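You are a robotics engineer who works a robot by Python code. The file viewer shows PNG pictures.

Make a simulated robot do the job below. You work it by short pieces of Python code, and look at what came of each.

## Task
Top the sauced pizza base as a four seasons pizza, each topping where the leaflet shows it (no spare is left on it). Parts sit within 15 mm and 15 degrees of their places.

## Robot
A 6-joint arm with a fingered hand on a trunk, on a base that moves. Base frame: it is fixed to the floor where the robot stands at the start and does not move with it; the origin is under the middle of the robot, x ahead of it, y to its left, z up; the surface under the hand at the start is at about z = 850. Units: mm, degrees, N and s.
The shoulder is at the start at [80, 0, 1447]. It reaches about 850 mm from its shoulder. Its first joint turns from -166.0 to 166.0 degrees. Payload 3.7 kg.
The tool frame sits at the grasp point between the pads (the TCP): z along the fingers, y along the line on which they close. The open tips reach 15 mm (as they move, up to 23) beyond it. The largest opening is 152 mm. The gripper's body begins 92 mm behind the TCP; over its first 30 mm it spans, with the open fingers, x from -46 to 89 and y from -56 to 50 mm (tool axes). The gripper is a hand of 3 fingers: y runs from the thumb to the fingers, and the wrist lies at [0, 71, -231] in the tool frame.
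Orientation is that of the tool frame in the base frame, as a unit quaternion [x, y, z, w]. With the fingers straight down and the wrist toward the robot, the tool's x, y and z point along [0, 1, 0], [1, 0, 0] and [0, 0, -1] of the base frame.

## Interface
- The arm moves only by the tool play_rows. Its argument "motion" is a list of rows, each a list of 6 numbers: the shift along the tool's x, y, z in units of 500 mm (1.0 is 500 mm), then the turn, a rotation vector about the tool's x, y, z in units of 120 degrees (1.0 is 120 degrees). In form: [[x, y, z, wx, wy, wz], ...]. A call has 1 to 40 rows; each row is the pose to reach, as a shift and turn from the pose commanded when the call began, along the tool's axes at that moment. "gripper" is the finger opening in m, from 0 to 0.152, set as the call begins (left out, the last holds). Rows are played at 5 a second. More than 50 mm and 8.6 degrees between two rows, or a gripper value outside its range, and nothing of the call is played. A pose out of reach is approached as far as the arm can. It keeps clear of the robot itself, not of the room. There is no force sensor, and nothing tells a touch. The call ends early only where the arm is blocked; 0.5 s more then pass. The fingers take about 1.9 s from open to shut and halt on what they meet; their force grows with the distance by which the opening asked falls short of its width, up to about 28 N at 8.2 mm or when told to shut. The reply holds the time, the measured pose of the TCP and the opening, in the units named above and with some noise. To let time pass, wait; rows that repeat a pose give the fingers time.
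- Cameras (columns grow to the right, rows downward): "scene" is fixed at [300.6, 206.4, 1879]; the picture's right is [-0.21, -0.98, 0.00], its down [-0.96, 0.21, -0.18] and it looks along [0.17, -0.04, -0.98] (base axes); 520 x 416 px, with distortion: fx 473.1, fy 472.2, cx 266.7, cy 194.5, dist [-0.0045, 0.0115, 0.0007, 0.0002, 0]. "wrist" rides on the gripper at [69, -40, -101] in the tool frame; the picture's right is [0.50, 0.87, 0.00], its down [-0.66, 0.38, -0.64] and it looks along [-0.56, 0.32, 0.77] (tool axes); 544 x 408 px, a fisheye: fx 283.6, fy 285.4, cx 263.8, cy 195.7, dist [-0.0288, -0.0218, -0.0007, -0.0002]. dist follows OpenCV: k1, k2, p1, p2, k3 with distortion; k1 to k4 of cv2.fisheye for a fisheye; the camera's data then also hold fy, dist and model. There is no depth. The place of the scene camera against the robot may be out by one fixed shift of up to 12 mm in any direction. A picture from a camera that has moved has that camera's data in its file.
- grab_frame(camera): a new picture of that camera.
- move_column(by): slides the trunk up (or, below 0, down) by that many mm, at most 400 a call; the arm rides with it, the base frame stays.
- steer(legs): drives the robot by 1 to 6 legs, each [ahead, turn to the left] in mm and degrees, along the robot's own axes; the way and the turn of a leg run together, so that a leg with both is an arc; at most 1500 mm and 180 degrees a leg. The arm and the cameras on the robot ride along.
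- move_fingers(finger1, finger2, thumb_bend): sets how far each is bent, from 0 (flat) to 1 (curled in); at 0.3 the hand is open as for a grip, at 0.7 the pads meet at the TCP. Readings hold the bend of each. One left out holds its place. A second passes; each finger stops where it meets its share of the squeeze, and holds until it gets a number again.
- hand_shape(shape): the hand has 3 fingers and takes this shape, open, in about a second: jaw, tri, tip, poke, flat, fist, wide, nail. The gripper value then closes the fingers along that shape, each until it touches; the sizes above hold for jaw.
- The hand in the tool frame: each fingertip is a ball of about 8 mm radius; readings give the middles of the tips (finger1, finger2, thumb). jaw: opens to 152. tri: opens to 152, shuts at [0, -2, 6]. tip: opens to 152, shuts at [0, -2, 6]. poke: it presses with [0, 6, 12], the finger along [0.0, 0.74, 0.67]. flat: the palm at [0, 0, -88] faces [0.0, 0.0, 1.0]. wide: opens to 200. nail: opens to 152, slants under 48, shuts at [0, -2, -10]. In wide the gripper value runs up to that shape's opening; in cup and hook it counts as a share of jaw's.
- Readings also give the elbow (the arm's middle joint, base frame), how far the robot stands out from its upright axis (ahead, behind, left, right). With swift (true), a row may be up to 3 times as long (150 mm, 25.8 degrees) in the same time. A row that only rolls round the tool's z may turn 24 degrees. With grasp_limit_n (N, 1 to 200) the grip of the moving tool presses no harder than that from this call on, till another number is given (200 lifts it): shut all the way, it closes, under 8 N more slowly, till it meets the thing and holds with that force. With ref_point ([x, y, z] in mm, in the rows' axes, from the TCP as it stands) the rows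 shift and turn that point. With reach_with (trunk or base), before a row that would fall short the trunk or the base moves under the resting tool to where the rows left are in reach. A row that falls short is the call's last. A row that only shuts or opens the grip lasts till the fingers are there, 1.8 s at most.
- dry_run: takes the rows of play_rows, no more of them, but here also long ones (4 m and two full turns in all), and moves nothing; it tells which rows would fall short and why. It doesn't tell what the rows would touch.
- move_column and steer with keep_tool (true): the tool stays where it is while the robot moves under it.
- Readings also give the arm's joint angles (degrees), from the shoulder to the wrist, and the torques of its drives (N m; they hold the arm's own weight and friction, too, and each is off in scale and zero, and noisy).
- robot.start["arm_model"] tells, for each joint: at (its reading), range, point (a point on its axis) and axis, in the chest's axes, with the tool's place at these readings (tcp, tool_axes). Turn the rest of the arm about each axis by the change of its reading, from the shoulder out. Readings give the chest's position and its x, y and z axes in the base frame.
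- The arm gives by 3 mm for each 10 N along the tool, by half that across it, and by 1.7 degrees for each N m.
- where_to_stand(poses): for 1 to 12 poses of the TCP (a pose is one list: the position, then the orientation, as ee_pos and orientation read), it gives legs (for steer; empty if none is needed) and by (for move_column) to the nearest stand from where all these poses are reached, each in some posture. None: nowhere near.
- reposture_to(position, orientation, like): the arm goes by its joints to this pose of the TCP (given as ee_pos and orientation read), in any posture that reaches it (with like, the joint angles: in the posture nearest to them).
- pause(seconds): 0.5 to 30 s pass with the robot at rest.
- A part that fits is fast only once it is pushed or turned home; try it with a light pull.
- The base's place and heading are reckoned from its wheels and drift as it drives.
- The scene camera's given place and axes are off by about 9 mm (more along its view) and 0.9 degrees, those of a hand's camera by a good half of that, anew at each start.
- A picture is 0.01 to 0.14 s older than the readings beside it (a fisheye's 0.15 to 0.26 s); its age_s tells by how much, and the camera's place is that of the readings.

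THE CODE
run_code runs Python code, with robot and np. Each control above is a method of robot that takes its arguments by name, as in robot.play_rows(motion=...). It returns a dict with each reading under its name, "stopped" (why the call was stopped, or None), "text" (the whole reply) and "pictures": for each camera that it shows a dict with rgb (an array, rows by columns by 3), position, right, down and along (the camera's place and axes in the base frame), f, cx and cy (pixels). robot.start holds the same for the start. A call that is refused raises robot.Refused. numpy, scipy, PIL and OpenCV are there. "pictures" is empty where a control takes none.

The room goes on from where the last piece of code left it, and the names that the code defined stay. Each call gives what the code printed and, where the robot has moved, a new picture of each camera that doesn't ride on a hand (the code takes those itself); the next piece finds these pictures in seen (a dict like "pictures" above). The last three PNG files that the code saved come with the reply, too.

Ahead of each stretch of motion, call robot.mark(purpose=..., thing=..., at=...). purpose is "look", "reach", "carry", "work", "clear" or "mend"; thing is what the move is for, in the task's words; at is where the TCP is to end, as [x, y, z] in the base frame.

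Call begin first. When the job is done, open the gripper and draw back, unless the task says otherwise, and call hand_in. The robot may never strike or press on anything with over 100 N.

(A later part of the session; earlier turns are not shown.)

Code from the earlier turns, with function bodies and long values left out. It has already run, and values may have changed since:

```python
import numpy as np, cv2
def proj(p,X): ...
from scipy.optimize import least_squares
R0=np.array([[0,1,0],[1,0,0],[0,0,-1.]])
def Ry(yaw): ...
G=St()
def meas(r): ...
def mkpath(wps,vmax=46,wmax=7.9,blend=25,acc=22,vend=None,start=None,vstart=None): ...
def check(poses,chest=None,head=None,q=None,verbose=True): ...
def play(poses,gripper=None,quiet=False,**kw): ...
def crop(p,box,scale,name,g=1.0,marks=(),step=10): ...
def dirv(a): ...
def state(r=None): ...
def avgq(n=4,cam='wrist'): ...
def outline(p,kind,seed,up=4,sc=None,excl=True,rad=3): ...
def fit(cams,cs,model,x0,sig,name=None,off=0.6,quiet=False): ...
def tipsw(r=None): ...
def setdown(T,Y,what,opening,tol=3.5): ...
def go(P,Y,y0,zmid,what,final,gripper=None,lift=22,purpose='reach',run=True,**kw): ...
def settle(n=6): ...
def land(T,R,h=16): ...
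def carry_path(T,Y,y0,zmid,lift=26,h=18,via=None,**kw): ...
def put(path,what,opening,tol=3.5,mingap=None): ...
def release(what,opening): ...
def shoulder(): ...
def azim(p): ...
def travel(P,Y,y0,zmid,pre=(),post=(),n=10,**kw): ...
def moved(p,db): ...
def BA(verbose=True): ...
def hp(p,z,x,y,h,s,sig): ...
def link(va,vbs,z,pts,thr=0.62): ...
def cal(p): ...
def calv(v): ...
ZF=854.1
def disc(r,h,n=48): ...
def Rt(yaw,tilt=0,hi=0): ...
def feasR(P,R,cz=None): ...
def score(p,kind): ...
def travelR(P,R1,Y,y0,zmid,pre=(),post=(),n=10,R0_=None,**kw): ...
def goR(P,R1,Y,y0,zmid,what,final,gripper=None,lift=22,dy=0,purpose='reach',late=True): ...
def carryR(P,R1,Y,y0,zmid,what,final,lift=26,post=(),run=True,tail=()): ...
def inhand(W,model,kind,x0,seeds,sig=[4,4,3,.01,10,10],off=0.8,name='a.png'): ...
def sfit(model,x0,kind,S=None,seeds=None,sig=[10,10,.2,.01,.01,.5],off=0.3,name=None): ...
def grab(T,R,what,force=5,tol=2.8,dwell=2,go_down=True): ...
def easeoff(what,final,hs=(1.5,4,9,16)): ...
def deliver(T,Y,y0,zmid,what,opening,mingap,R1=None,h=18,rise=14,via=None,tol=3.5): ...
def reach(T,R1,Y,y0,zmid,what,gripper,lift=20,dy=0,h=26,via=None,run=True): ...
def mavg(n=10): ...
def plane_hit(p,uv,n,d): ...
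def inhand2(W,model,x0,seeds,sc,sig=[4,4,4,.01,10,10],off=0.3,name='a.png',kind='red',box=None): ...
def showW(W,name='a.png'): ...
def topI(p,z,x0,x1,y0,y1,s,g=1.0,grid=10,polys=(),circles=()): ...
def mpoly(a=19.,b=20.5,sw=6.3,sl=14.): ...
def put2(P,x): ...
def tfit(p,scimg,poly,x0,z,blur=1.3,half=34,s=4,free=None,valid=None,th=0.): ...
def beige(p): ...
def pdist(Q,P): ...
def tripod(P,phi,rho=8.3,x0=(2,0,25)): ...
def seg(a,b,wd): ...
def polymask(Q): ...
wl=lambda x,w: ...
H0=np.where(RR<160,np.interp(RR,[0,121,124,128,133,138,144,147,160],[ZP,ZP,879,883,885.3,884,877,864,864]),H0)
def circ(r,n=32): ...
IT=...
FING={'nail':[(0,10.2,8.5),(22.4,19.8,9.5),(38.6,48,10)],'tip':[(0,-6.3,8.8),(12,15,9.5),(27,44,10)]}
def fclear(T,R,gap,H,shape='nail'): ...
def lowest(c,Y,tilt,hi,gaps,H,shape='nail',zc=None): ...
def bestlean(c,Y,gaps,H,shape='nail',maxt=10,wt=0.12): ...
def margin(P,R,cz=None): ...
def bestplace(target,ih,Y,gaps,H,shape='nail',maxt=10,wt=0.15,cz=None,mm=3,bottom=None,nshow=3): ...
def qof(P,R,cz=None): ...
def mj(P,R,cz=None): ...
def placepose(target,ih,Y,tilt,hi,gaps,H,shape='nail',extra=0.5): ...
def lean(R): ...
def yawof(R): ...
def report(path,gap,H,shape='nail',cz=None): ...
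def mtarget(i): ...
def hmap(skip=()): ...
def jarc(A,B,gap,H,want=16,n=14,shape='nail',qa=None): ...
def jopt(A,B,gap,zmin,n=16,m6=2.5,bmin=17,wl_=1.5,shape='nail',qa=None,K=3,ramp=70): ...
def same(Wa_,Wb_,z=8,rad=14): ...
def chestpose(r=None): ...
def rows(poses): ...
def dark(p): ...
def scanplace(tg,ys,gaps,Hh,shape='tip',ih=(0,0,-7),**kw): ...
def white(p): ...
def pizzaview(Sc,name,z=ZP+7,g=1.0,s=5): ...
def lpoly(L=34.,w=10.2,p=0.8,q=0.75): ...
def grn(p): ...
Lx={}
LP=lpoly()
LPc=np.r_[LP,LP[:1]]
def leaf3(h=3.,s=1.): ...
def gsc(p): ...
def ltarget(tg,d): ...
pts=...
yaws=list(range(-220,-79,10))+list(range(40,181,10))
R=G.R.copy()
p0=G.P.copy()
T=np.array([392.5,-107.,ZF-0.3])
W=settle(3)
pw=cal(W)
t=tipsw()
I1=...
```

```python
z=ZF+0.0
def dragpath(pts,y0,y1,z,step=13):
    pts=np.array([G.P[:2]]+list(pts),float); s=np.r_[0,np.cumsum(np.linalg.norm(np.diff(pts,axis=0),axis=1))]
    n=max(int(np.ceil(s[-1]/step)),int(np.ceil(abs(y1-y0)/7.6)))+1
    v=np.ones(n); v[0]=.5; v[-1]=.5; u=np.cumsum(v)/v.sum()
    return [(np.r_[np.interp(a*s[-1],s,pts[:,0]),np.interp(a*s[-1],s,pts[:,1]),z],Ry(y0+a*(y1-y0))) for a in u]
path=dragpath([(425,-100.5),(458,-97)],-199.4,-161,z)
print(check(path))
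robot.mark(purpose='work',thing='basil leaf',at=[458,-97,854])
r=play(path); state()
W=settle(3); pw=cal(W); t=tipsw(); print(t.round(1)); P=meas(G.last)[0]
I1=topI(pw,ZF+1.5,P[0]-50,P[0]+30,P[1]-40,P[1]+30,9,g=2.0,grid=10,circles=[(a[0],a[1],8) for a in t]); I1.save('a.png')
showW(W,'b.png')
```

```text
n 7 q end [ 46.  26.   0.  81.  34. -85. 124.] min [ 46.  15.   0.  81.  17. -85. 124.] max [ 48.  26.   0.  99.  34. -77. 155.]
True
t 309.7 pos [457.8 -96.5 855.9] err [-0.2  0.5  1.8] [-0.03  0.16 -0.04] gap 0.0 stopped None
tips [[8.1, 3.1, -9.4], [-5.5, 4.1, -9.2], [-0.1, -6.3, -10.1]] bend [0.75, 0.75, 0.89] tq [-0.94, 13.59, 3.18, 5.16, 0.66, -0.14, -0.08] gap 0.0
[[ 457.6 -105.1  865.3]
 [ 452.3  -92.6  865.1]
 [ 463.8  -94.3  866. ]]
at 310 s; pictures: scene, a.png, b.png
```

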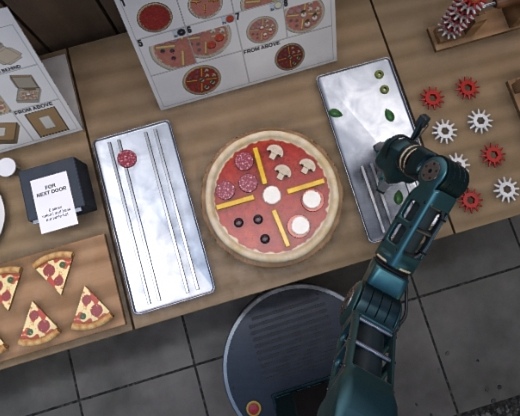

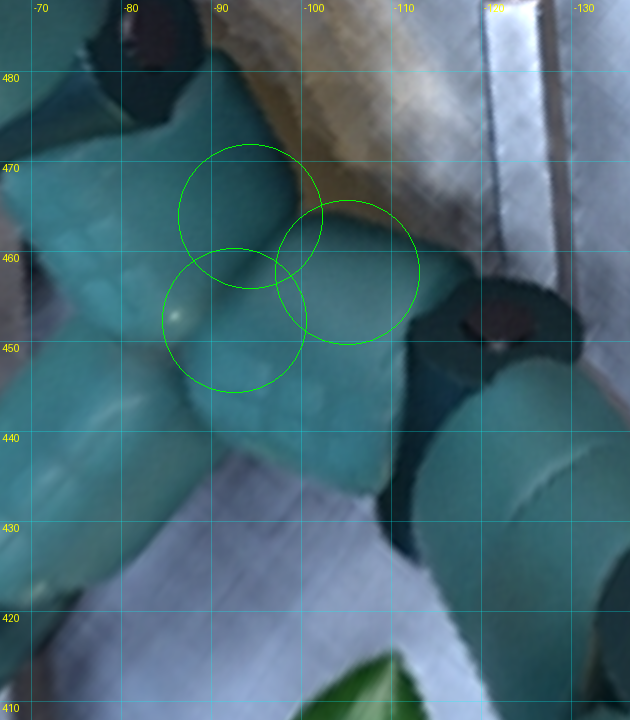

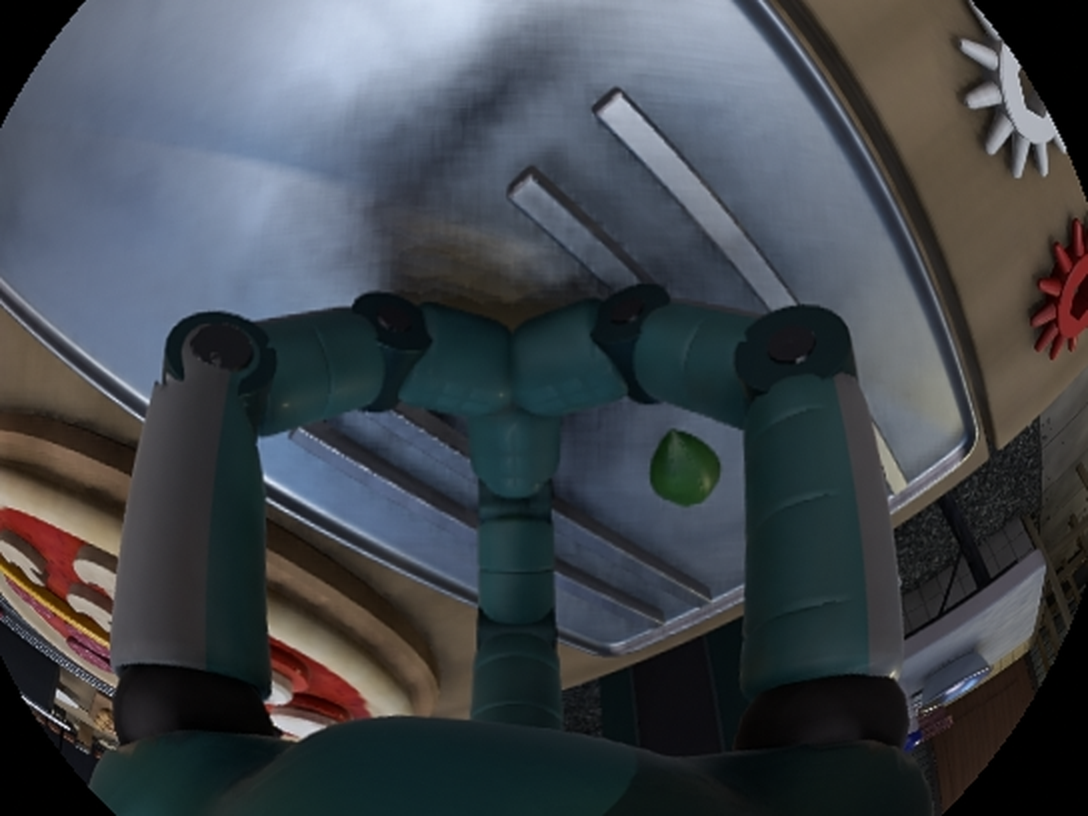

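```python
S=avgq(4,'scene'); Sc=cal(S)
xs,cc=tfit(Sc,np.clip(score(S,'green'),-0.05,0.05),LP,[399,-105,-20],ZF+2); print('scene',xs.round(1),cc)
cw=outline(W,'green',proj(pw,np.array([399,-105,ZF+2.])),sc=gsc(W))
xw=fit([pw],[cw],leaf3,[399,-105,ZF+1,-20,0,0,3,1],[4,4,.5,15,1,1,1.5,.02],'a.png',off=.2)
topI(pw,ZF+6,350,510,-160,-30,6,g=1.3,grid=10,polys=[put2(LPc,np.array([xw[0],xw[1],xw[3]]))]).save('b.png')
print(FING); print([ (k,np.round(v[1],1),round(v[2]-ZF,1)) for k,v in IT.items()])
H=hmap(('LA','LB','LC'))
for x in (400,440,480): print(x,[(y,round(H[x-250,y+220]-ZF,1)) for y in range(-140,-55,1) if H[x-250,y+220]!=H[x-250,y+219]])
```

```text
scene [ 399.4 -103.9  -18.6] 0.969549006626735
fit [ 3.988e+02 -1.047e+02  8.551e+02 -1.910e+01 -2.000e-01  1.000e-01
  3.000e+00  1.000e+00] med res 0.2 n 106
{'nail': [(0, 10.2, 8.5), (22.4, 19.8, 9.5), (38.6, 48, 10)], 'tip': [(0, -6.3, 8.8), (8.5, 17.4, 9.5), (26.6, 46.3, 10)]}
[('sl', array([457.5, 248. ,  94.5]), 27.0), ('sf', array([526. , 179.5,   4. ]), 27.0), ('sr', array([460.5,  93. ,  95. ]), 27.0), ('sn', array([384. , 163.5,   9.4]), 27.0), ('Sa', array([606, 466,   0]), 12.0), ('G1', array([ 647. , -133.5,    0. ]), 8.5), ('G2', array([ 685, -130,    0]), 8.5), ('LB', array([ 587.1, -130.3,   12.7]), 5.0), ('LC', array([ 366.6, -118.3,  -21.9]), 5.0), ('s0', array([493.4, 211.2,   0. ]), 24.2), ('s1', array([543.4, 211.4,   0. ]), 24.2), ('s2', array([484.7, 261.7,   0. ]), 24.2), ('m3', array([500.3,  81.6, -41. ]), 27.0), ('m1', array([497.8, 134.5, -39. ]), 27.0), ('m2', array([545.6, 143.5, -39. ]), 27.0), ('o0', array([410. , 206.6,   0. ]), 30.0), ('o1', array([411.1, 248.9,   0. ]), 30.0), ('o2', array([367.5, 199.5,   0. ]), 30.0), ('t1', array([378.8, 125.2,   0. ]), 26.0), ('t0', array([428.2,  85.2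,   0. ]), 26.0), ('z0', array([457, 168,   0]), 28.0), ('z1', array([429.5,  87. ,   0. ]), 34.0), ('z2', array([380. , 123.5,   0. ]), 34.0), ('LA', array([ 615.1,  -11.7, -116.7]), 7.0)]
400 [(-135, np.float64(6.5)), (-128, np.float64(0.0)), (-72, np.float64(6.5)), (-65, np.float64(0.0))]
440 [(-131, np.float64(6.5)), (-125, np.float64(0.0)), (-68, np.float64(6.5)), (-62, np.float64(0.0))]
480 [(-128, np.float64(6.5)), (-122, np.float64(0.0)), (-65, np.float64(6.5)), (-59, np.float64(0.0))]
at 310 s; pictures: a.png, b.png
```

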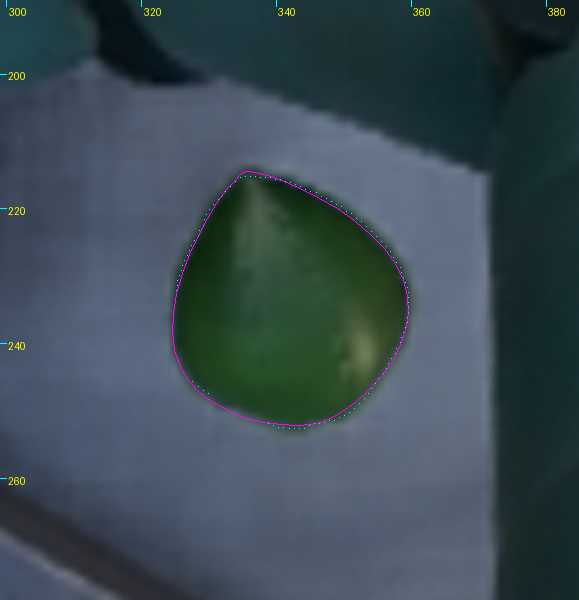

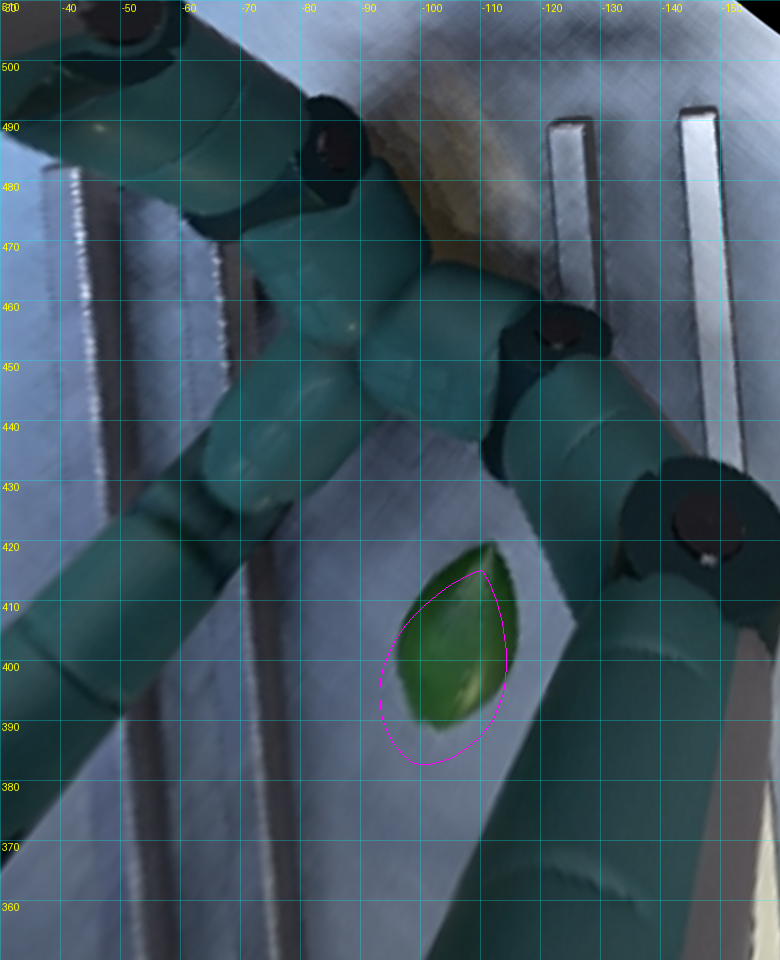

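```python
Lx['LC']=np.array([398.8,-104.6,-19.]); IT['LC']=(LP,Lx['LC'],ZF+5)
H=hmap(('LC',)); gap=10; Y=-128
U=np.array([dirv(Y+a)[:2] for a in (60,180)])*(gap/2+8); Q=put2(LP,Lx['LC'])
o=least_squares(lambda x:pdist(x+U,Q)[0]-8.0,[376,-98]); T0=np.r_[o.x,ZF-1.7]; print(T0,o.cost)
for p_,y_ in [(T0,Y),([400,-101,ZF-1.7],Y+3),([440,-97,ZF-1.7],Y+3),([480,-94,ZF-1.7],Y+3),([500,-92,ZF-1.7],Y+3)]:
    p_=np.array(p_,float); print(p_,fclear(p_,Ry(y_),gap,H)[0].round(1),feasR(p_,Ry(y_)))
tp=fclear(T0,Ry(Y),gap,H)[1]
topI(pw,ZF+1.5,350,440,-150,-50,8,g=1.3,grid=10,polys=[put2(LPc,Lx['LC'])],circles=[(a[0],a[1],8) for a in tp]).save('a.png')
for l in G.log[-14:]: print(l[0],l[1].round(1),(l[3]-l[1]).round(1))
```

```text
[373.31288244 -99.41293584 852.4       ] 3.011286081859809e-18
[373.31288244 -99.41293584 852.4       ] [0. 0. 0.]   3(J6)
[ 400.  -101.   852.4] [-0.8  0.   0. ]   5(J6)
[440.  -97.  852.4] [-0.4  0.   0. ]  10(J6)
[480.  -94.  852.4] [-0.3  0.   0. ]  16(J6)
[500.  -92.  852.4] [0. 0. 0.]  19(J6)
281.8 [ 365.7 -124.7  869.6] [-1.9  0.7 -2.4]
283.4 [ 365.4 -124.3  854.4] [1.  0.9 2.5]
285.3 [ 365.4 -124.3  854.4] [1.2 0.8 3. ]
286.6 [ 365.4 -124.3  877.4] [1.1 0.9 2.2]
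287.7 [ 365.4 -124.3  868.4] [1.1 0.8 1.6]
289.9 [528.2 -94.  866. ] [-1.6 -0.6  0.5]
291.3 [530.5 -94.5 848.9] [ 0.8 -1.3  2.5]
292.2 [530.5 -94.5 848.9] [ 0.7 -0.2  3.9]
293.8 [530.5 -94.5 875.9] [ 0.5 -1.2  0.8]
300.5 [378.9 119.7 889.7] [-0.3  0.3  1.2]
304.4 [ 365.3 -116.9  854.6] [ 0.3 -0.   2.7]
305.8 [ 395.  -100.5  854.6] [0.3 1.1 1.2]
307.5 [ 392.5 -107.   853.8] [ 0.6 -0.9  3.8]
309.7 [458.  -97.  854.1] [-0.2  0.5  1.8]
at 310 s; pictures: a.png
```

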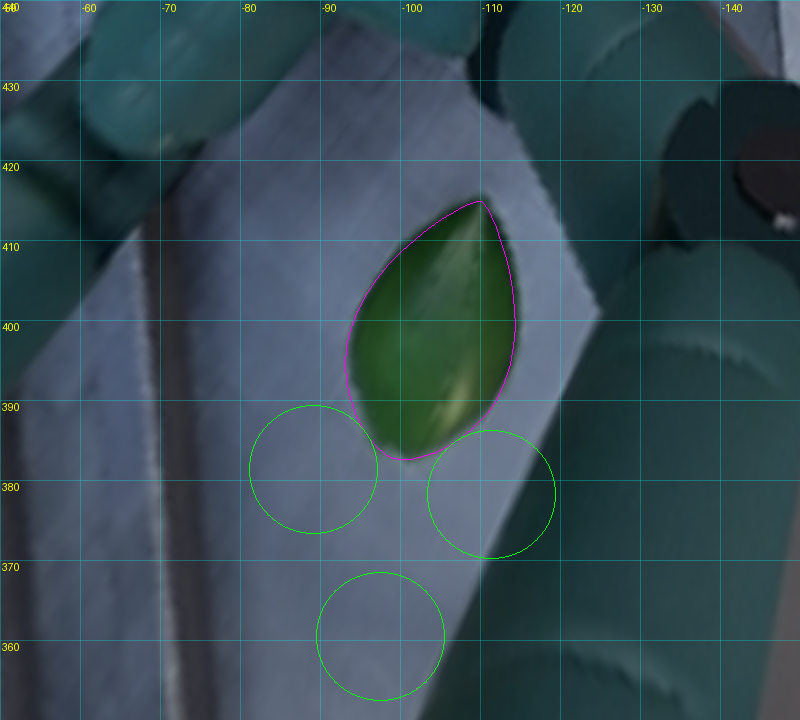

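```python
z=ZF-2.7; T=np.array([374.5,-99.6,z]); R=Ry(-130)
p0=G.P.copy()
path=mkpath([(p0+[-6,0,13],Ry(-158)),(np.r_[T[:2]+[4,0],ZF+13],R),(np.r_[T[:2],ZF+4],R)],blend=8,vstart=12,acc=14,vend=7)+[(T+[0,0,2],R),(T,R)]
print(check(path)); report(path,10,hmap())
```

```text
n 10 q end [  55.   22.    0.   87.   43. -110.   96.] min [  46.   22.    0.   83.   35. -112.   96.] max [ 55.  26.   0.  88.  43. -88. 124.]
True
[454. -97. 862.] yaw -159 lean  0 J6  27 b69 clear 8
[445. -97. 867.] yaw -155 lean  0 J6  23 b71 clear 14
[429. -98. 867.] yaw -149 lean  0 J6  18 b72 clear 14
[410. -98. 867.] yaw -142 lean  0 J6  13 b73 clear 10
[396. -99. 867.] yaw -136 lean  0 J6   8 b74 clear 10
[385. -99. 867.] yaw -132 lean  0 J6   5 b75 clear 10
[ 377. -100.  864.] yaw -130 lean  0 J6   3 b75 clear 8
[ 374. -100.  858.] yaw -130 lean  0 J6   4 b74 clear 4
[ 374. -100.  853.] yaw -130 lean  0 J6   4 b73 clear -1
[ 374. -100.  851.] yaw -130 lean  0 J6   5 b73 clear -3
at 310 s; pictures: none, as the robot has not moved
```

```python
robot.mark(purpose='mend',thing='basil leaf',at=[374,-100,852])
r=play(path,gripper=10); state(); print(tipsw().round(1))
zz=meas(r)[0][2]
if not r['stopped'] and zz<ZF+0.5:
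    robot.mark(purpose='work',thing='basil leaf',at=[425,-99,852])
    r=play(dragpath([(395,-101),(425,-99)],-130,-124,z,step=11)); state()
W=settle(3); pw=cal(W); t=tipsw(); print(t.round(1)); P=meas(G.last)[0]
topI(pw,ZF+1.5,P[0]-30,P[0]+55,P[1]-40,P[1]+40,8,g=1.6,grid=10,circles=[(a[0],a[1],8) for a in t]).save('a.png')
showW(W,'b.png')
```

```text
t 312.4 pos [374.6 -99.3 855.5] err [0.1 0.3 4.1] [-0.19 -0.18  0.01] gap 10.0 stopped None
tips [[11.2, 7.6, -9.3], [-11.7, 5.7, -10.7], [-0.2, -12.4, -9.2]] bend [0.73, 0.73, 0.6] tq [-0.57, 11.11, 3.1, 4.33, 0.33, -0.41, 0.07] gap 10.0
[[ 378.3 -112.3  864.9]
 [ 361.9  -96.1  866.2]
 [ 382.4  -89.6  864.7]]
[[ 378.3 -112.3  864.8]
 [ 361.9  -96.1  866. ]
 [ 382.4  -89.6  864.6]]
at 313 s; pictures: scene, a.png, b.png
```

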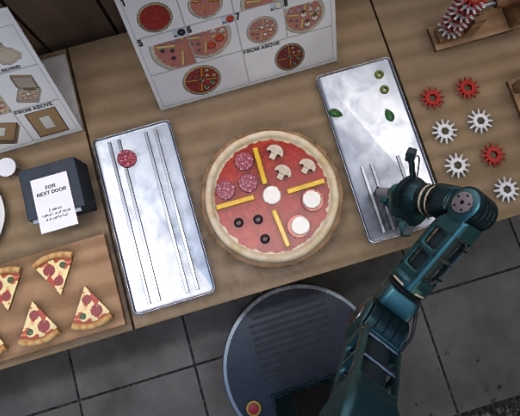

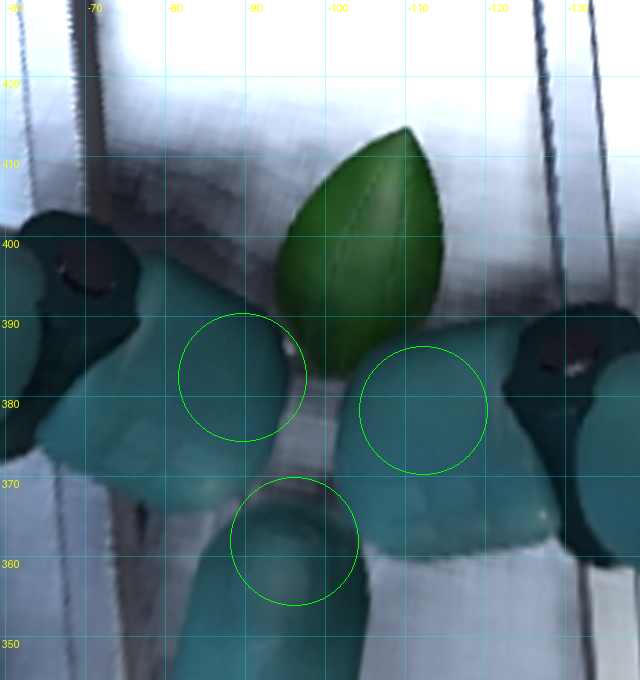

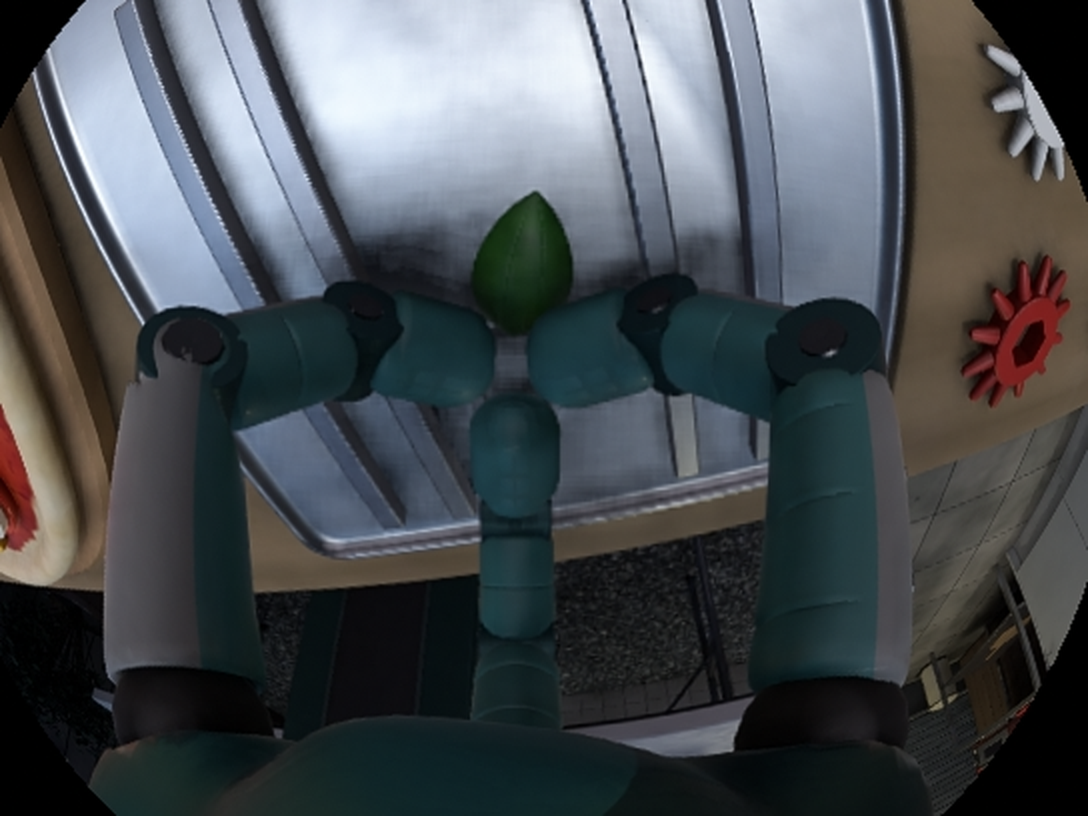

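```python
print([(x,round(H0[x-250,-93+220]-ZF,1)) for x in range(320,360,2)])
robot.mark(purpose='reach',thing='basil leaf',at=[375,-99,852])
r=play([(np.array([375.5,-99.,ZF-5.2]),G.R)]); state(); print(tipsw().round(1))
```

```text
[(320, np.float64(5.5)), (322, np.float64(5.5)), (324, np.float64(5.5)), (326, np.float64(0.0)), (328, np.float64(0.0)), (330, np.float64(0.0)), (332, np.float64(0.0)), (334, np.float64(0.0)), (336, np.float64(0.0)), (338, np.float64(0.0)), (340, np.float64(0.0)), (342, np.float64(0.0)), (344, np.float64(0.0)), (346, np.float64(0.0)), (348, np.float64(0.0)), (350, np.float64(0.0)), (352, np.float64(0.0)), (354, np.float64(0.0)), (356, np.float64(0.0)), (358, np.float64(0.0))]
t 313.3 pos [374.8 -99.4 855.2] err [-0.7 -0.4  6.3] [-0.37 -0.35 -0.13] gap 10.3 stopped None
tips [[11.5, 5.4, -9.7], [-11.7, 5.7, -10.7], [-0.2, -12.4, -9.2]] bend [0.73, 0.73, 0.6] tq [-0.74, 9.19, 2.63, 3.59, 0.37, -0.31, 0.04] gap 10.3
[[ 380.1 -110.9  865. ]
 [ 362.1  -96.1  865.8]
 [ 382.6  -89.7  864.4]]
at 313 s; pictures: scene
```

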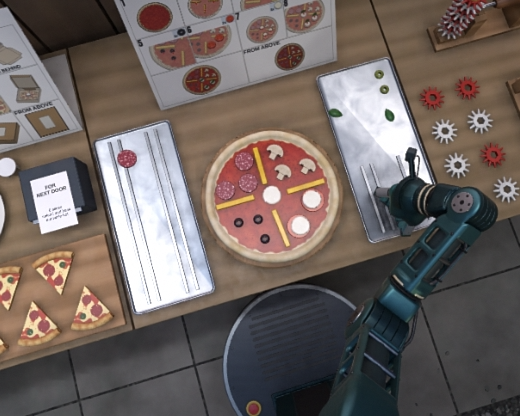

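```python
def leafpath(x0,segs,ds=1.):
    """leaf centre path: list of (length, turn)"""
    o=[np.array(x0,float)]
    for L,tu in segs:
        n=int(round(L/ds))
        for i in range(n):
            x=o[-1].copy(); x[2]+=tu/n/2; x[:2]+=ds*dirv(x[2])[:2]; x[2]+=tu/n/2; o.append(x)
    return np.array(o)
def vpose(x,dyaw,gap,tilt,back=17.,zf=ZF):
    """inside V: the finger at yaw+dyaw leads; the two others stand on the floor, back mm behind the leaf's centre"""
    R=Rt(x[2]-dyaw,tilt,x[2]); r_=gap/2+8
    loc=np.mean([r_*dirv(dyaw+a)+[0,0,-6.3] for a in (120,-120)],0)
    c=np.r_[x[:2]-back*dirv(x[2])[:2],zf+8.8]
    return c-R@R0.T@loc,R
LPa=leafpath([398.8,-104.6,-19],[(22,29),(40,0),(15,-6),(22,0),(44,58)])
H=hmap(('LC',))
for x in LPa[::12].tolist()+[LPa[-1].tolist()]:
    x=np.array(x); T,R=vpose(x,180,8,17); cl,tp=fclear(T,R,8,H,'tip')
    print(x.round(1),T.round(1),'yaw %.0f'%yawof(R),cl.round(1),feasR(T,R),mj(T,R))
```

```text
[ 398.8 -104.6  -19. ] [ 386.4 -100.3  870.7] yaw 161 [0.  0.  5.3]  21(J7) J6  51 b99
[ 410.5 -106.9   -3.2] [ 397.5 -106.2  870.7] yaw 177 [0.  0.  5.3]  38(J7) J6  42 b92
[ 422.5 -106.    10. ] [ 409.6 -108.2  870.7] yaw -170 [0.  0.  5.3]  34(J6) J6  34 b84
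[ 434.3 -103.9   10. ] [ 421.4 -106.2  870.7] yaw -170 [0.  0.  5.3]  35(J6) J6  35 b83
[ 446.1 -101.8   10. ] [ 433.2 -104.1  870.7] yaw -170 [0.  0.  5.3]  37(J6) J6  37 b81
[457.9 -99.7  10. ] [ 445.  -102.   870.7] yaw -170 [0.  0.  5.3]  38(J6) J6  38 b80
[469.8 -98.    6. ] [456.8 -99.3 870.7] yaw -174 [0.  0.  5.3]  42(J6) J6  42 b80
[481.8 -97.    4. ] [468.7 -98.  870.7] yaw -176 [0.  0.  5.3]  41(J7) J6  45 b79
[493.7 -96.2   4. ] [480.7 -97.1 870.7] yaw -176 [0.  0.  5.3]  40(J7) J6  46 b77
[505.6 -94.5  15.9] [493.  -98.  870.7] yaw -164 [0.  0.  5.3]  40(J6) J6  40 b68
[516.5 -89.6  31.7] [505.4 -96.5 870.7] yaw -148 [0.  0.  5.3]  31(J6) J6  31 b55
[525.7 -82.   47.5] [516.9 -91.7 870.7] yaw -132 [0.  0.  5.3]  23(J6) J6  23 b36
[532.1 -73.   62. ] [525.9 -84.6 870.7] yaw -118 [0.  0.  5.3]   far      far
at 313 s; pictures: none, as the robot has not moved
```

```python
def vpose(x,dyaw,gap,tilt,back=17.,zf=ZF,lag=0):
    R=Rt(x[2]-dyaw+lag,tilt,x[2]+lag); r_=gap/2+8
    loc=np.mean([r_*dirv(dyaw+a)+[0,0,-6.3] for a in (120,-120)],0)
    c=np.r_[x[:2]-11*dirv(x[2])[:2]-(back-11)*dirv(x[2]+lag)[:2],zf+8.8]
    return c-R@R0.T@loc,R
LPa=leafpath([398.8,-104.6,-19],[(22,31),(70,0),(32,45),(8,0)])
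for x in LPa[::12].tolist()+[LPa[-1].tolist()]:
    x=np.array(x); T,R=vpose(x,180,8,16,lag=-6); cl,tp=fclear(T,R,8,H,'tip')
    print(x.round(1),T.round(1),'yaw %.0f'%yawof(R),cl.round(1),feasR(T,R),mj(T,R),tp[:2,:2].round().tolist())
x=LPa[-1]
for yy in (-200,-195,-190):
    T=np.r_[x[:2]-5.3*dirv(x[2])[:2],ZF-1.7]; print(yy,fclear(T,Ry(yy),32,H)[0].round(1),feasR(T,Ry(yy)),feasR(T,Ry(yy),1370))
```

```text
[ 398.8 -104.6  -19. ] [ 386.6 -100.2  870.6] yaw 155 [0. 0. 5.]  12(J7) J6  53 b100 [[379.0, -108.0], [387.0, -89.0]]
[ 410.6 -106.8   -2.1] [ 397.6 -106.1  870.6] yaw 172 [0. 0. 5.]  32(J7) J6  45 b93 [[392.0, -116.0], [395.0, -95.0]]
[ 422.4 -105.5   12. ] [ 409.7 -108.   870.6] yaw -174 [0. 0. 5.]  36(J6) J6  36 b86 [[407.0, -119.0], [405.0, -98.0]]
[ 434.2 -103.    12. ] [ 421.5 -105.5  870.6] yaw -174 [0. 0. 5.]  38(J6) J6  38 b85 [[419.0, -116.0], [416.0, -96.0]]
[ 445.9 -100.5   12. ] [ 433.2 -103.   870.6] yaw -174 [0. 0. 5.]  39(J6) J6  39 b83 [[430.0, -114.0], [428.0, -93.0]]
[457.7 -98.   12. ] [ 444.9 -100.5  870.6] yaw -174 [0. 0. 5.]  40(J6) J6  40 b82 [[442.0, -111.0], [440.0, -91.0]]
[469.4 -95.5  12. ] [456.7 -98.  870.6] yaw -174 [0. 0. 5.]  42(J6) J6  42 b80 [[454.0, -109.0], [452.0, -88.0]]
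[481.1 -93.   12. ] [468.4 -95.5 870.6] yaw -174 [0. 0. 5.]  42(J7) J6  43 b79 [[465.0, -106.0], [463.0, -86.0]]
[492.8 -90.4  17.6] [480.4 -94.1 870.6] yaw -168 [0. 0. 5.]  41(J6) J6  41 b74 [[479.0, -105.0], [474.0, -85.0]]
[503.6 -85.1  34.5] [492.8 -92.3 870.6] yaw -152 [0. 0. 5.]  31(J6) J6  31 b61 [[494.0, -103.0], [484.0, -85.0]]
[512.3 -77.   51.4] [504.1 -86.9 870.6] yaw -135 [0. 0. 5.]  22(J6) J6  22 b45 [[509.0, -97.0], [494.0, -83.0]]
[519. -67.  57.] [511.8 -77.8 870.6] yaw -129 [0. 0. 5.]  20(J6) J6  20 b40 [[517.0, -87.0], [501.0, -74.0]]
[519. -67.  57.] [511.8 -77.8 870.6] yaw -129 [0. 0. 5.]  20(J6) J6  20 b40 [[517.0, -87.0], [501.0, -74.0]]
-200 [0. 0. 0.]   1(J7)   2(J7)
-195 [0. 0. 0.]   7(J7)   8(J7)
-190 [0. 0. 0.]  13(J7)  15(J7)
at 313 s; pictures: none, as the robot has not moved
```

```python
LPa=leafpath([398.8,-104.6,-19],[(16,30),(77,0),(32,46),(8,0)]); print(LPa[-1])
T0,Rs=vpose(LPa[0],180,8,16,back=21,lag=-6)
p0=G.P.copy()
path=mkpath([(p0+[0,0,16],G.R),(T0+[0,0,20],Ry(-170)),(T0+[0,0,20],Rs)],blend=10,vstart=12,acc=18)
print(check(path)); report(path,10,hmap())
robot.mark(purpose='mend',thing='basil leaf',at=[float(v) for v in np.round(T0+[0,0,20])])
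r=play(path); state()
r=robot.move_fingers(finger1=0.678,finger2=0.678,thumb_bend=0.678); G.last=r; state(); print(r['text'])
W=settle(3); showW(W,'a.png')
```

```text
[520.3455337  -66.88388841  57.        ]
n 13 q end [ 50.   3.   0. 117.  18. -66. 161.] min [  50.    3.    0.   88.   18. -111.   97.] max [ 54.  23.   0. 117.  43. -66. 161.]
True
[376. -99. 861.] yaw -130 lean  0 J6   4 b75 clear 6
[376. -99. 868.] yaw -135 lean  0 J6   5 b77 clear 12
[378. -99. 873.] yaw -143 lean  0 J6   9 b80 clear 16
[379. -99. 878.] yaw -150 lean  0 J6  12 b83 clear 21
[381. -99. 883.] yaw -158 lean  0 J6  15 b86 clear 26
[382. -99. 888.] yaw -166 lean  0 J6  18 b89 clear 30
[383. -98. 891.] yaw -173 lean  1 J6  22 b91 clear 34
[383. -98. 891.] yaw  180 lean  5 J6  28 b95 clear 34
[383. -98. 891.] yaw  173 lean  8 J6  33 b98 clear 34
[383. -98. 891.] yaw  166 lean 11 J6  39 b100 clear 33
[383. -98. 891.] yaw  160 lean 14 J6  44 b102 clear 32
[383. -98. 891.] yaw  157 lean 15 J6  47 b103 clear 32
[383. -98. 891.] yaw  155 lean 16 J6  49 b104 clear 32
t 316.4 pos [382.9 -97.7 891.7] err [-0.1  0.8  1.1] [ 0.01  0.09 -0.16] gap 10.6 stopped None
tips [[11.8, 7.4, -10.1], [-11.7, 5.7, -10.7], [0.2, -13.7, -9.8]] bend [0.73, 0.73, 0.6] tq [-0.52, 8.97, 3.14, 6.09, 0.32, 0.51, 0.06] gap 10.6
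tips [[7.6, 4.0, -8.1], [-8.4, 3.8, -8.0], [0.1, -8.6, -5.0]] bend [0.74, 0.74, 0.65] tq [-0.23, 9.13, 3.09, 6.37, 0.34, 0.4, -0.03] gap 0.3
time: 317.6
ee_pos: [383.1, -97.7, 891.7]
orientation: [-0.531, 0.836, -0.117, 0.074]
finger_gap: 0.3
shape: fingers
bend: [0.74, 0.74, 0.65]
fingertips: [[7.6, 4.0, -8.1], [-8.4, 3.8, -8.0], [0.1, -8.6, -5.0]]
joint angles: [50.4, 2.6, 0.0, 117.6, 17.9, -67.0, 161.3]
joint torques: [-0.23, 9.13, 3.09, 6.37, 0.34, 0.4, -0.03]
elbow: [90.5, 130.6, 993.1]
trunk travel left (down, up): [-693.0, 147.0]
robot x, y, heading: [-25.9, 162.0, 5.4]
stands out: [431.0, 268.0, 304.0, 385.0]
chest position: [-23.6, 159.5, 1332.3]
chest axes: [[0.9957, 0.0927, 0.0], [-0.0927, 0.9957, 0.0001], [0.0, -0.0001, 1.0]]
at 318 s; pictures: scene, a.png
```

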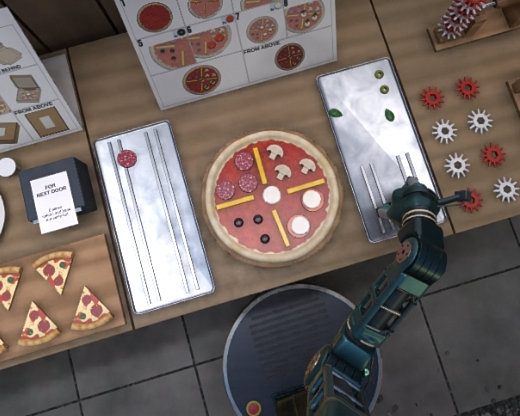

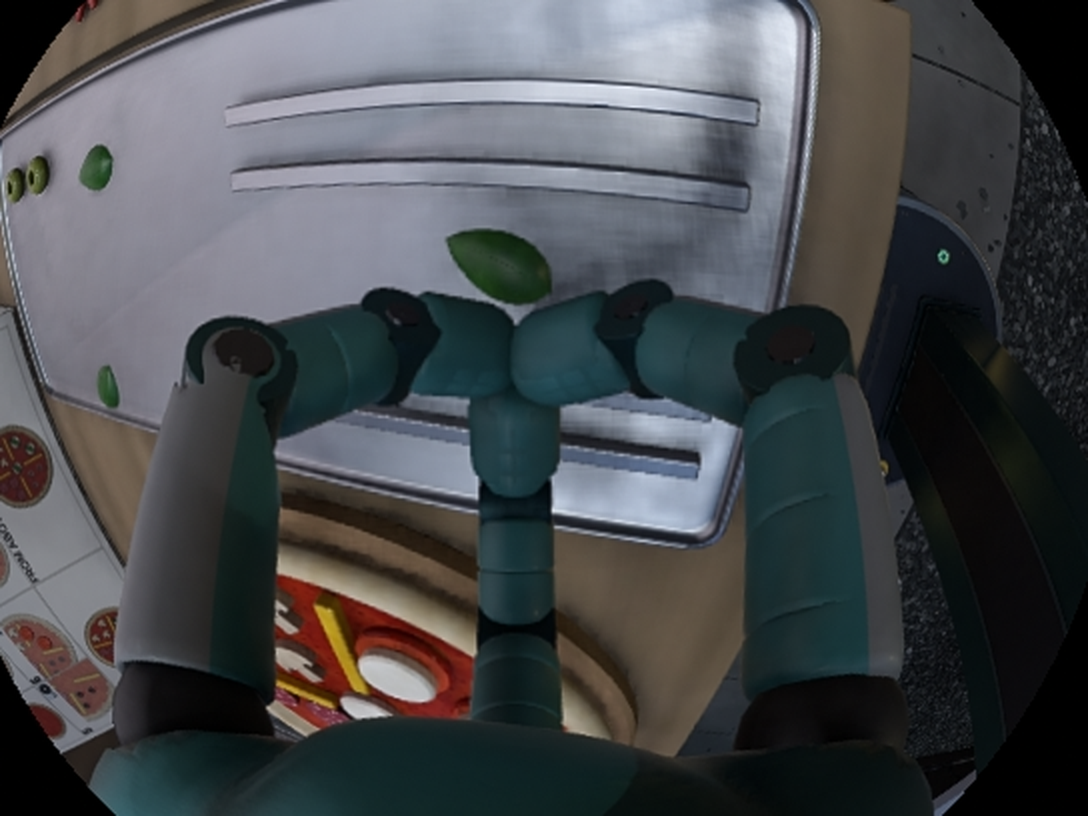

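```python
r=robot.move_fingers(finger1=0.58,finger2=0.58,thumb_bend=0.58); G.last=r; state()
t=np.array(r['fingertips']); print(np.linalg.norm(t[:,:2],axis=1), tipsw().round(1))
```

```text
tips [[18.4, 10.5, 0.2], [-18.4, 11.1, 0.1], [0.7, -16.4, -1.1]] bend [0.65, 0.65, 0.6] tq [-0.11, 9.04, 2.37, 6.33, 0.41, 0.41, -0.01] gap 18.2
[21.1851363  21.48883431 16.41493223] [[ 366.2 -110.1  888.5]
 [ 381.3  -76.5  888.5]
 [ 396.8 -104.9  897.2]]
at 319 s; pictures: scene
```

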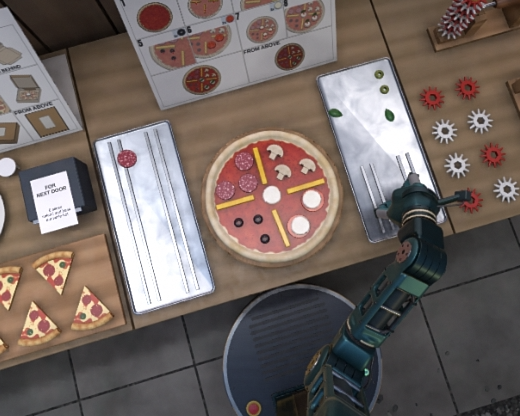

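```python
r=robot.grab_frame(camera='wrist'); print(r['text'][:600])
W=avgq(2); showW(W,'a.png')
```

```text
taken
at 319 s; pictures: a.png
```

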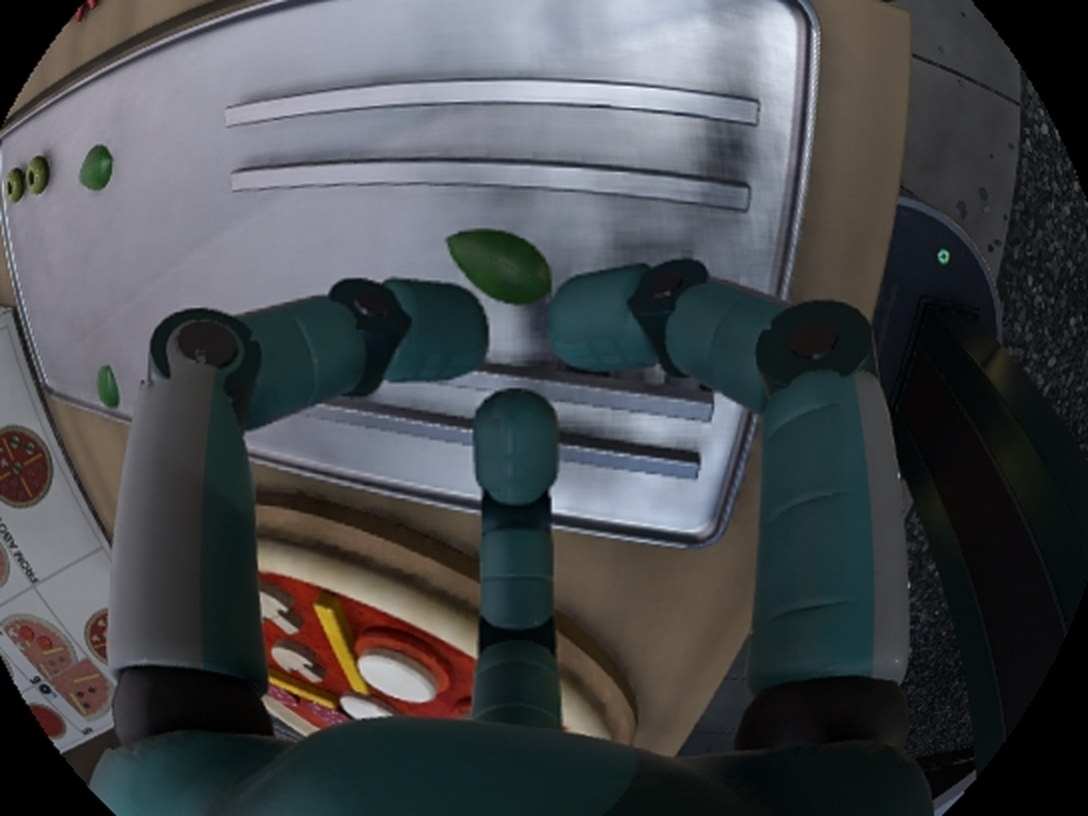

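```python
robot.mark(purpose='mend',thing='basil leaf',at=[float(v) for v in np.round(G.P+[0,0,8])])
r=play([(G.P+[0,0,8],G.R)])
r=robot.hand_shape(shape='tip'); G.last=r; state()
r=play([(G.P+[0,0,-7],G.R)],gripper=9); state(); print(tipsw().round(1))
```

```text
t 320.1 pos [383.7 -97.5 899.5] err [0.7 1.  0.9] [ 0.01  0.09 -0.16] gap 37.3 stopped None
tips [[72.5, 42.2, 5.8], [-71.4, 40.8, 6.4], [0.1, -83.6, 5.6]] bend [0.3, 0.31, 0.32] tq [-0.56, 8.86, 3.0, 6.43, 0.34, 0.4, -0.03] gap 142.0
t 321.7 pos [382.8 -96.8 891.9] err [-0.2  1.7  0.3] [-0.01  0.09 -0.  ] gap 131.8 stopped None
tips [[61.0, 34.0, 5.8], [-61.3, 34.7, 5.7], [-0.1, -70.0, 6.3]] bend [0.37, 0.37, 0.34] tq [-0.08, 9.22, 2.67, 6.19, 0.44, 0.44, 0.03] gap 131.8
[[ 328.8 -138.9  877.1]
 [ 379.9  -27.8  876.8]
 [ 445.4 -125.9  905. ]]
at 322 s; pictures: scene
```

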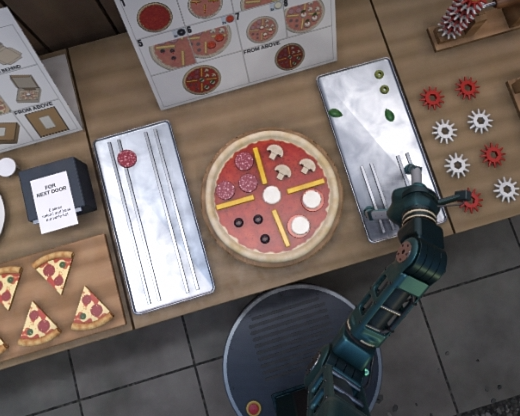

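```python
W=settle(3); showW(W,'a.png'); pw=cal(W)
cw=outline(W,'green',proj(pw,np.array([399,-105,ZF+2.])),sc=gsc(W))
xw=fit([pw],[cw],leaf3,[399,-105,ZF+1,-20,0,0,3,1],[4,4,.5,15,1,1,1.5,.02],'b.png',off=.2)
```

```text
fit [ 3.984e+02 -1.042e+02  8.551e+02 -1.860e+01  1.000e-01 -0.000e+00
  3.000e+00  1.000e+00] med res 0.13 n 105
at 324 s; pictures: scene, a.png, b.png
```

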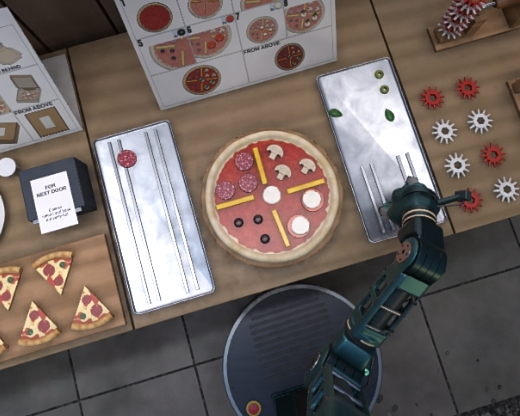

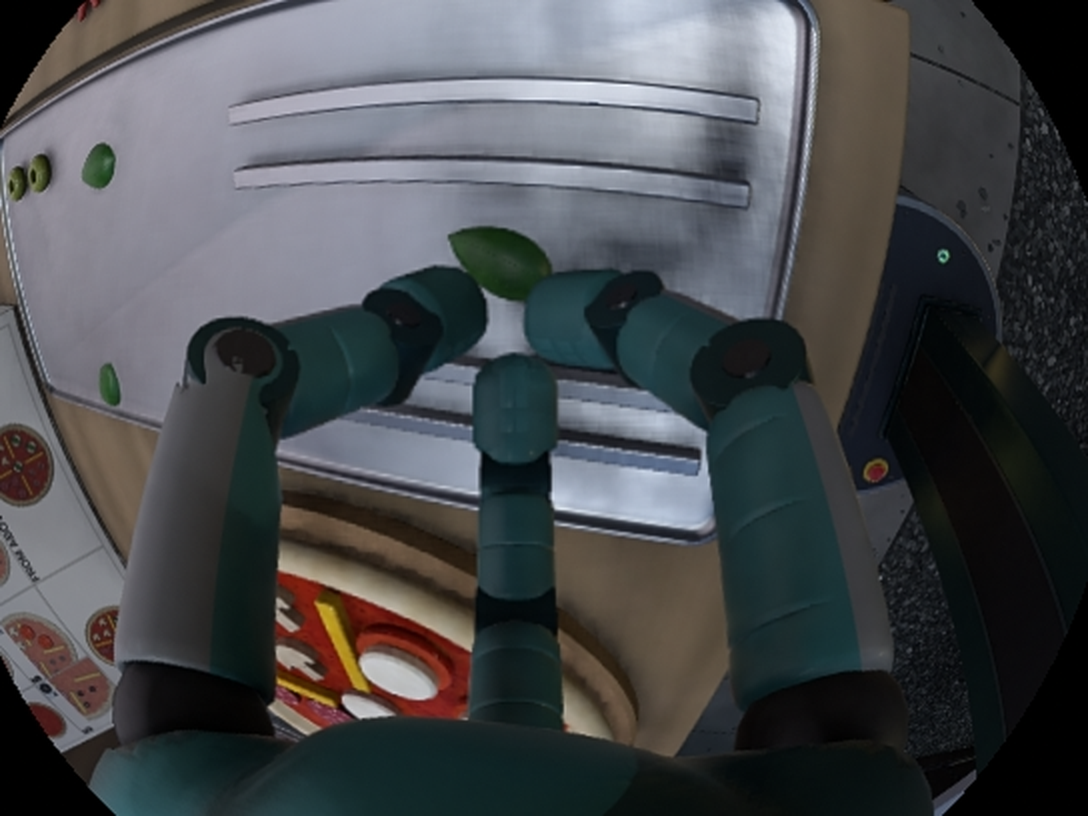

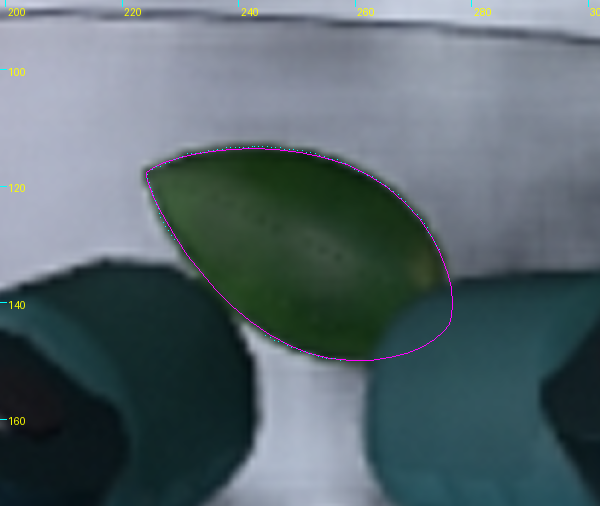

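```python
state(); print(tipsw().round(1))
LPa=leafpath([398.5,-104.3,-18.7],[(16,29.7),(77,0),(32,46),(8,0)])
def pushrows(LPa,i0,i1,dyaw,gap,tilt,back,dz,lag,step=11,wmax=7.3,v0=.5):
    s=np.r_[0,np.cumsum(np.maximum(np.linalg.norm(np.diff(LPa[:,:2],axis=0),axis=1)/step,np.abs(np.diff(LPa[:,2]))/wmax))]
    n=int(np.ceil(s[i1]-s[i0]+1)); v=np.ones(n); v[0]=v0; v[-1]=.5; u=s[i0]+(s[i1]-s[i0])*np.cumsum(v)/v.sum()
    return [vpose(np.array([np.interp(a,s,LPa[:,j]) for j in range(3)]),dyaw,gap,tilt,back=back,zf=ZF+dz,lag=lag) for a in u]
T0,Rs=vpose(LPa[0],180,9,16,back=22,zf=ZF-0.8,lag=-6)
path=[(T0+[0,0,13],Rs),(T0+[0,0,5],Rs),(T0+[0,0,1],Rs),(T0,Rs)]
robot.mark(purpose='reach',thing='basil leaf',at=[float(v) for v in np.round(T0)])
r=play(path); state(); t=tipsw(); print(t.round(1),'bottoms',(t[:,2]-8.8-ZF).round(1))
if abs(t[:2,2].mean()-8.8-ZF)<1.6:
    path=[vpose(LPa[0],180,9,16,back=17,zf=ZF-0.8,lag=-6)]+pushrows(LPa,0,48,180,9,16,17,-0.8,-6,v0=.8)
    assert check(path)
    robot.mark(purpose='work',thing='basil leaf',at=[float(v) for v in np.round(path[-1][0])])
    r=play(path); state(); t=tipsw(); print(t.round(1),'bottoms',(t[:,2]-8.8-ZF).round(1))
W=settle(3); pw=cal(W); P=meas(G.last)[0]
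topI(pw,ZF+1.5,P[0]-45,P[0]+45,P[1]-40,P[1]+40,8,g=1.6,grid=10,polys=[put2(LPc,LPa[48])],circles=[(a[0],a[1],8) for a in t]).save('a.png')
showW(W,'b.png')
```

```text
tips [[9.6, 5.6, 4.4], [-9.5, 5.2, 4.9], [-0.4, -13.4, 5.8]] bend [0.69, 0.69, 0.66] tq [-0.46, 8.94, 3.0, 6.45, 0.33, 0.41, 0.04] gap 12.8
[[ 374.9 -103.8  886.3]
 [ 383.5  -86.7  886. ]
 [ 396.1 -102.7  890.2]]
t 325.2 pos [382.3 -98.1 870.7] err [ 0.3 -0.1  0.8] [0.04 0.19 0.05] gap 8.0 stopped None
tips [[11.2, 6.4, 6.4], [-9.8, 6.3, 5.7], [0.0, -11.8, 7.6]] bend [0.68, 0.68, 0.68] tq [-0.34, 7.95, 3.4, 5.85, 0.14, 0.03, 0.01] gap 8.0
[[ 373.6 -106.4  862.8]
 [ 382.3  -87.3  863.5]
 [ 394.5 -103.7  866.6]] bottoms [-0.1  0.6  3.7]
n 9 q end [ 54.  14.   0.  97.  44. -75. 129.] min [ 50.   2.   0.  97.  19. -78. 127.] max [ 58.  14.   0. 113.  45. -62. 159.]
t 327.6 pos [432.  -99.9 871.9] err [-1.2  1.6  2. ] [-0.07  0.22  0.06] gap 8.1 stopped None
tips [[11.2, 6.4, 6.4], [-11.3, 7.6, 6.3], [0.0, -11.8, 7.6]] bend [0.68, 0.67, 0.68] tq [-0.84, 10.1, 2.77, 5.24, 0.58, 0.09, 0.1] gap 8.1
[[ 428.6 -111.5  864. ]
 [ 425.4  -89.1  863.8]
 [ 445.4  -98.7  867.8]] bottoms [1.1 0.9 4.9]
at 328 s; pictures: scene, a.png, b.png
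```

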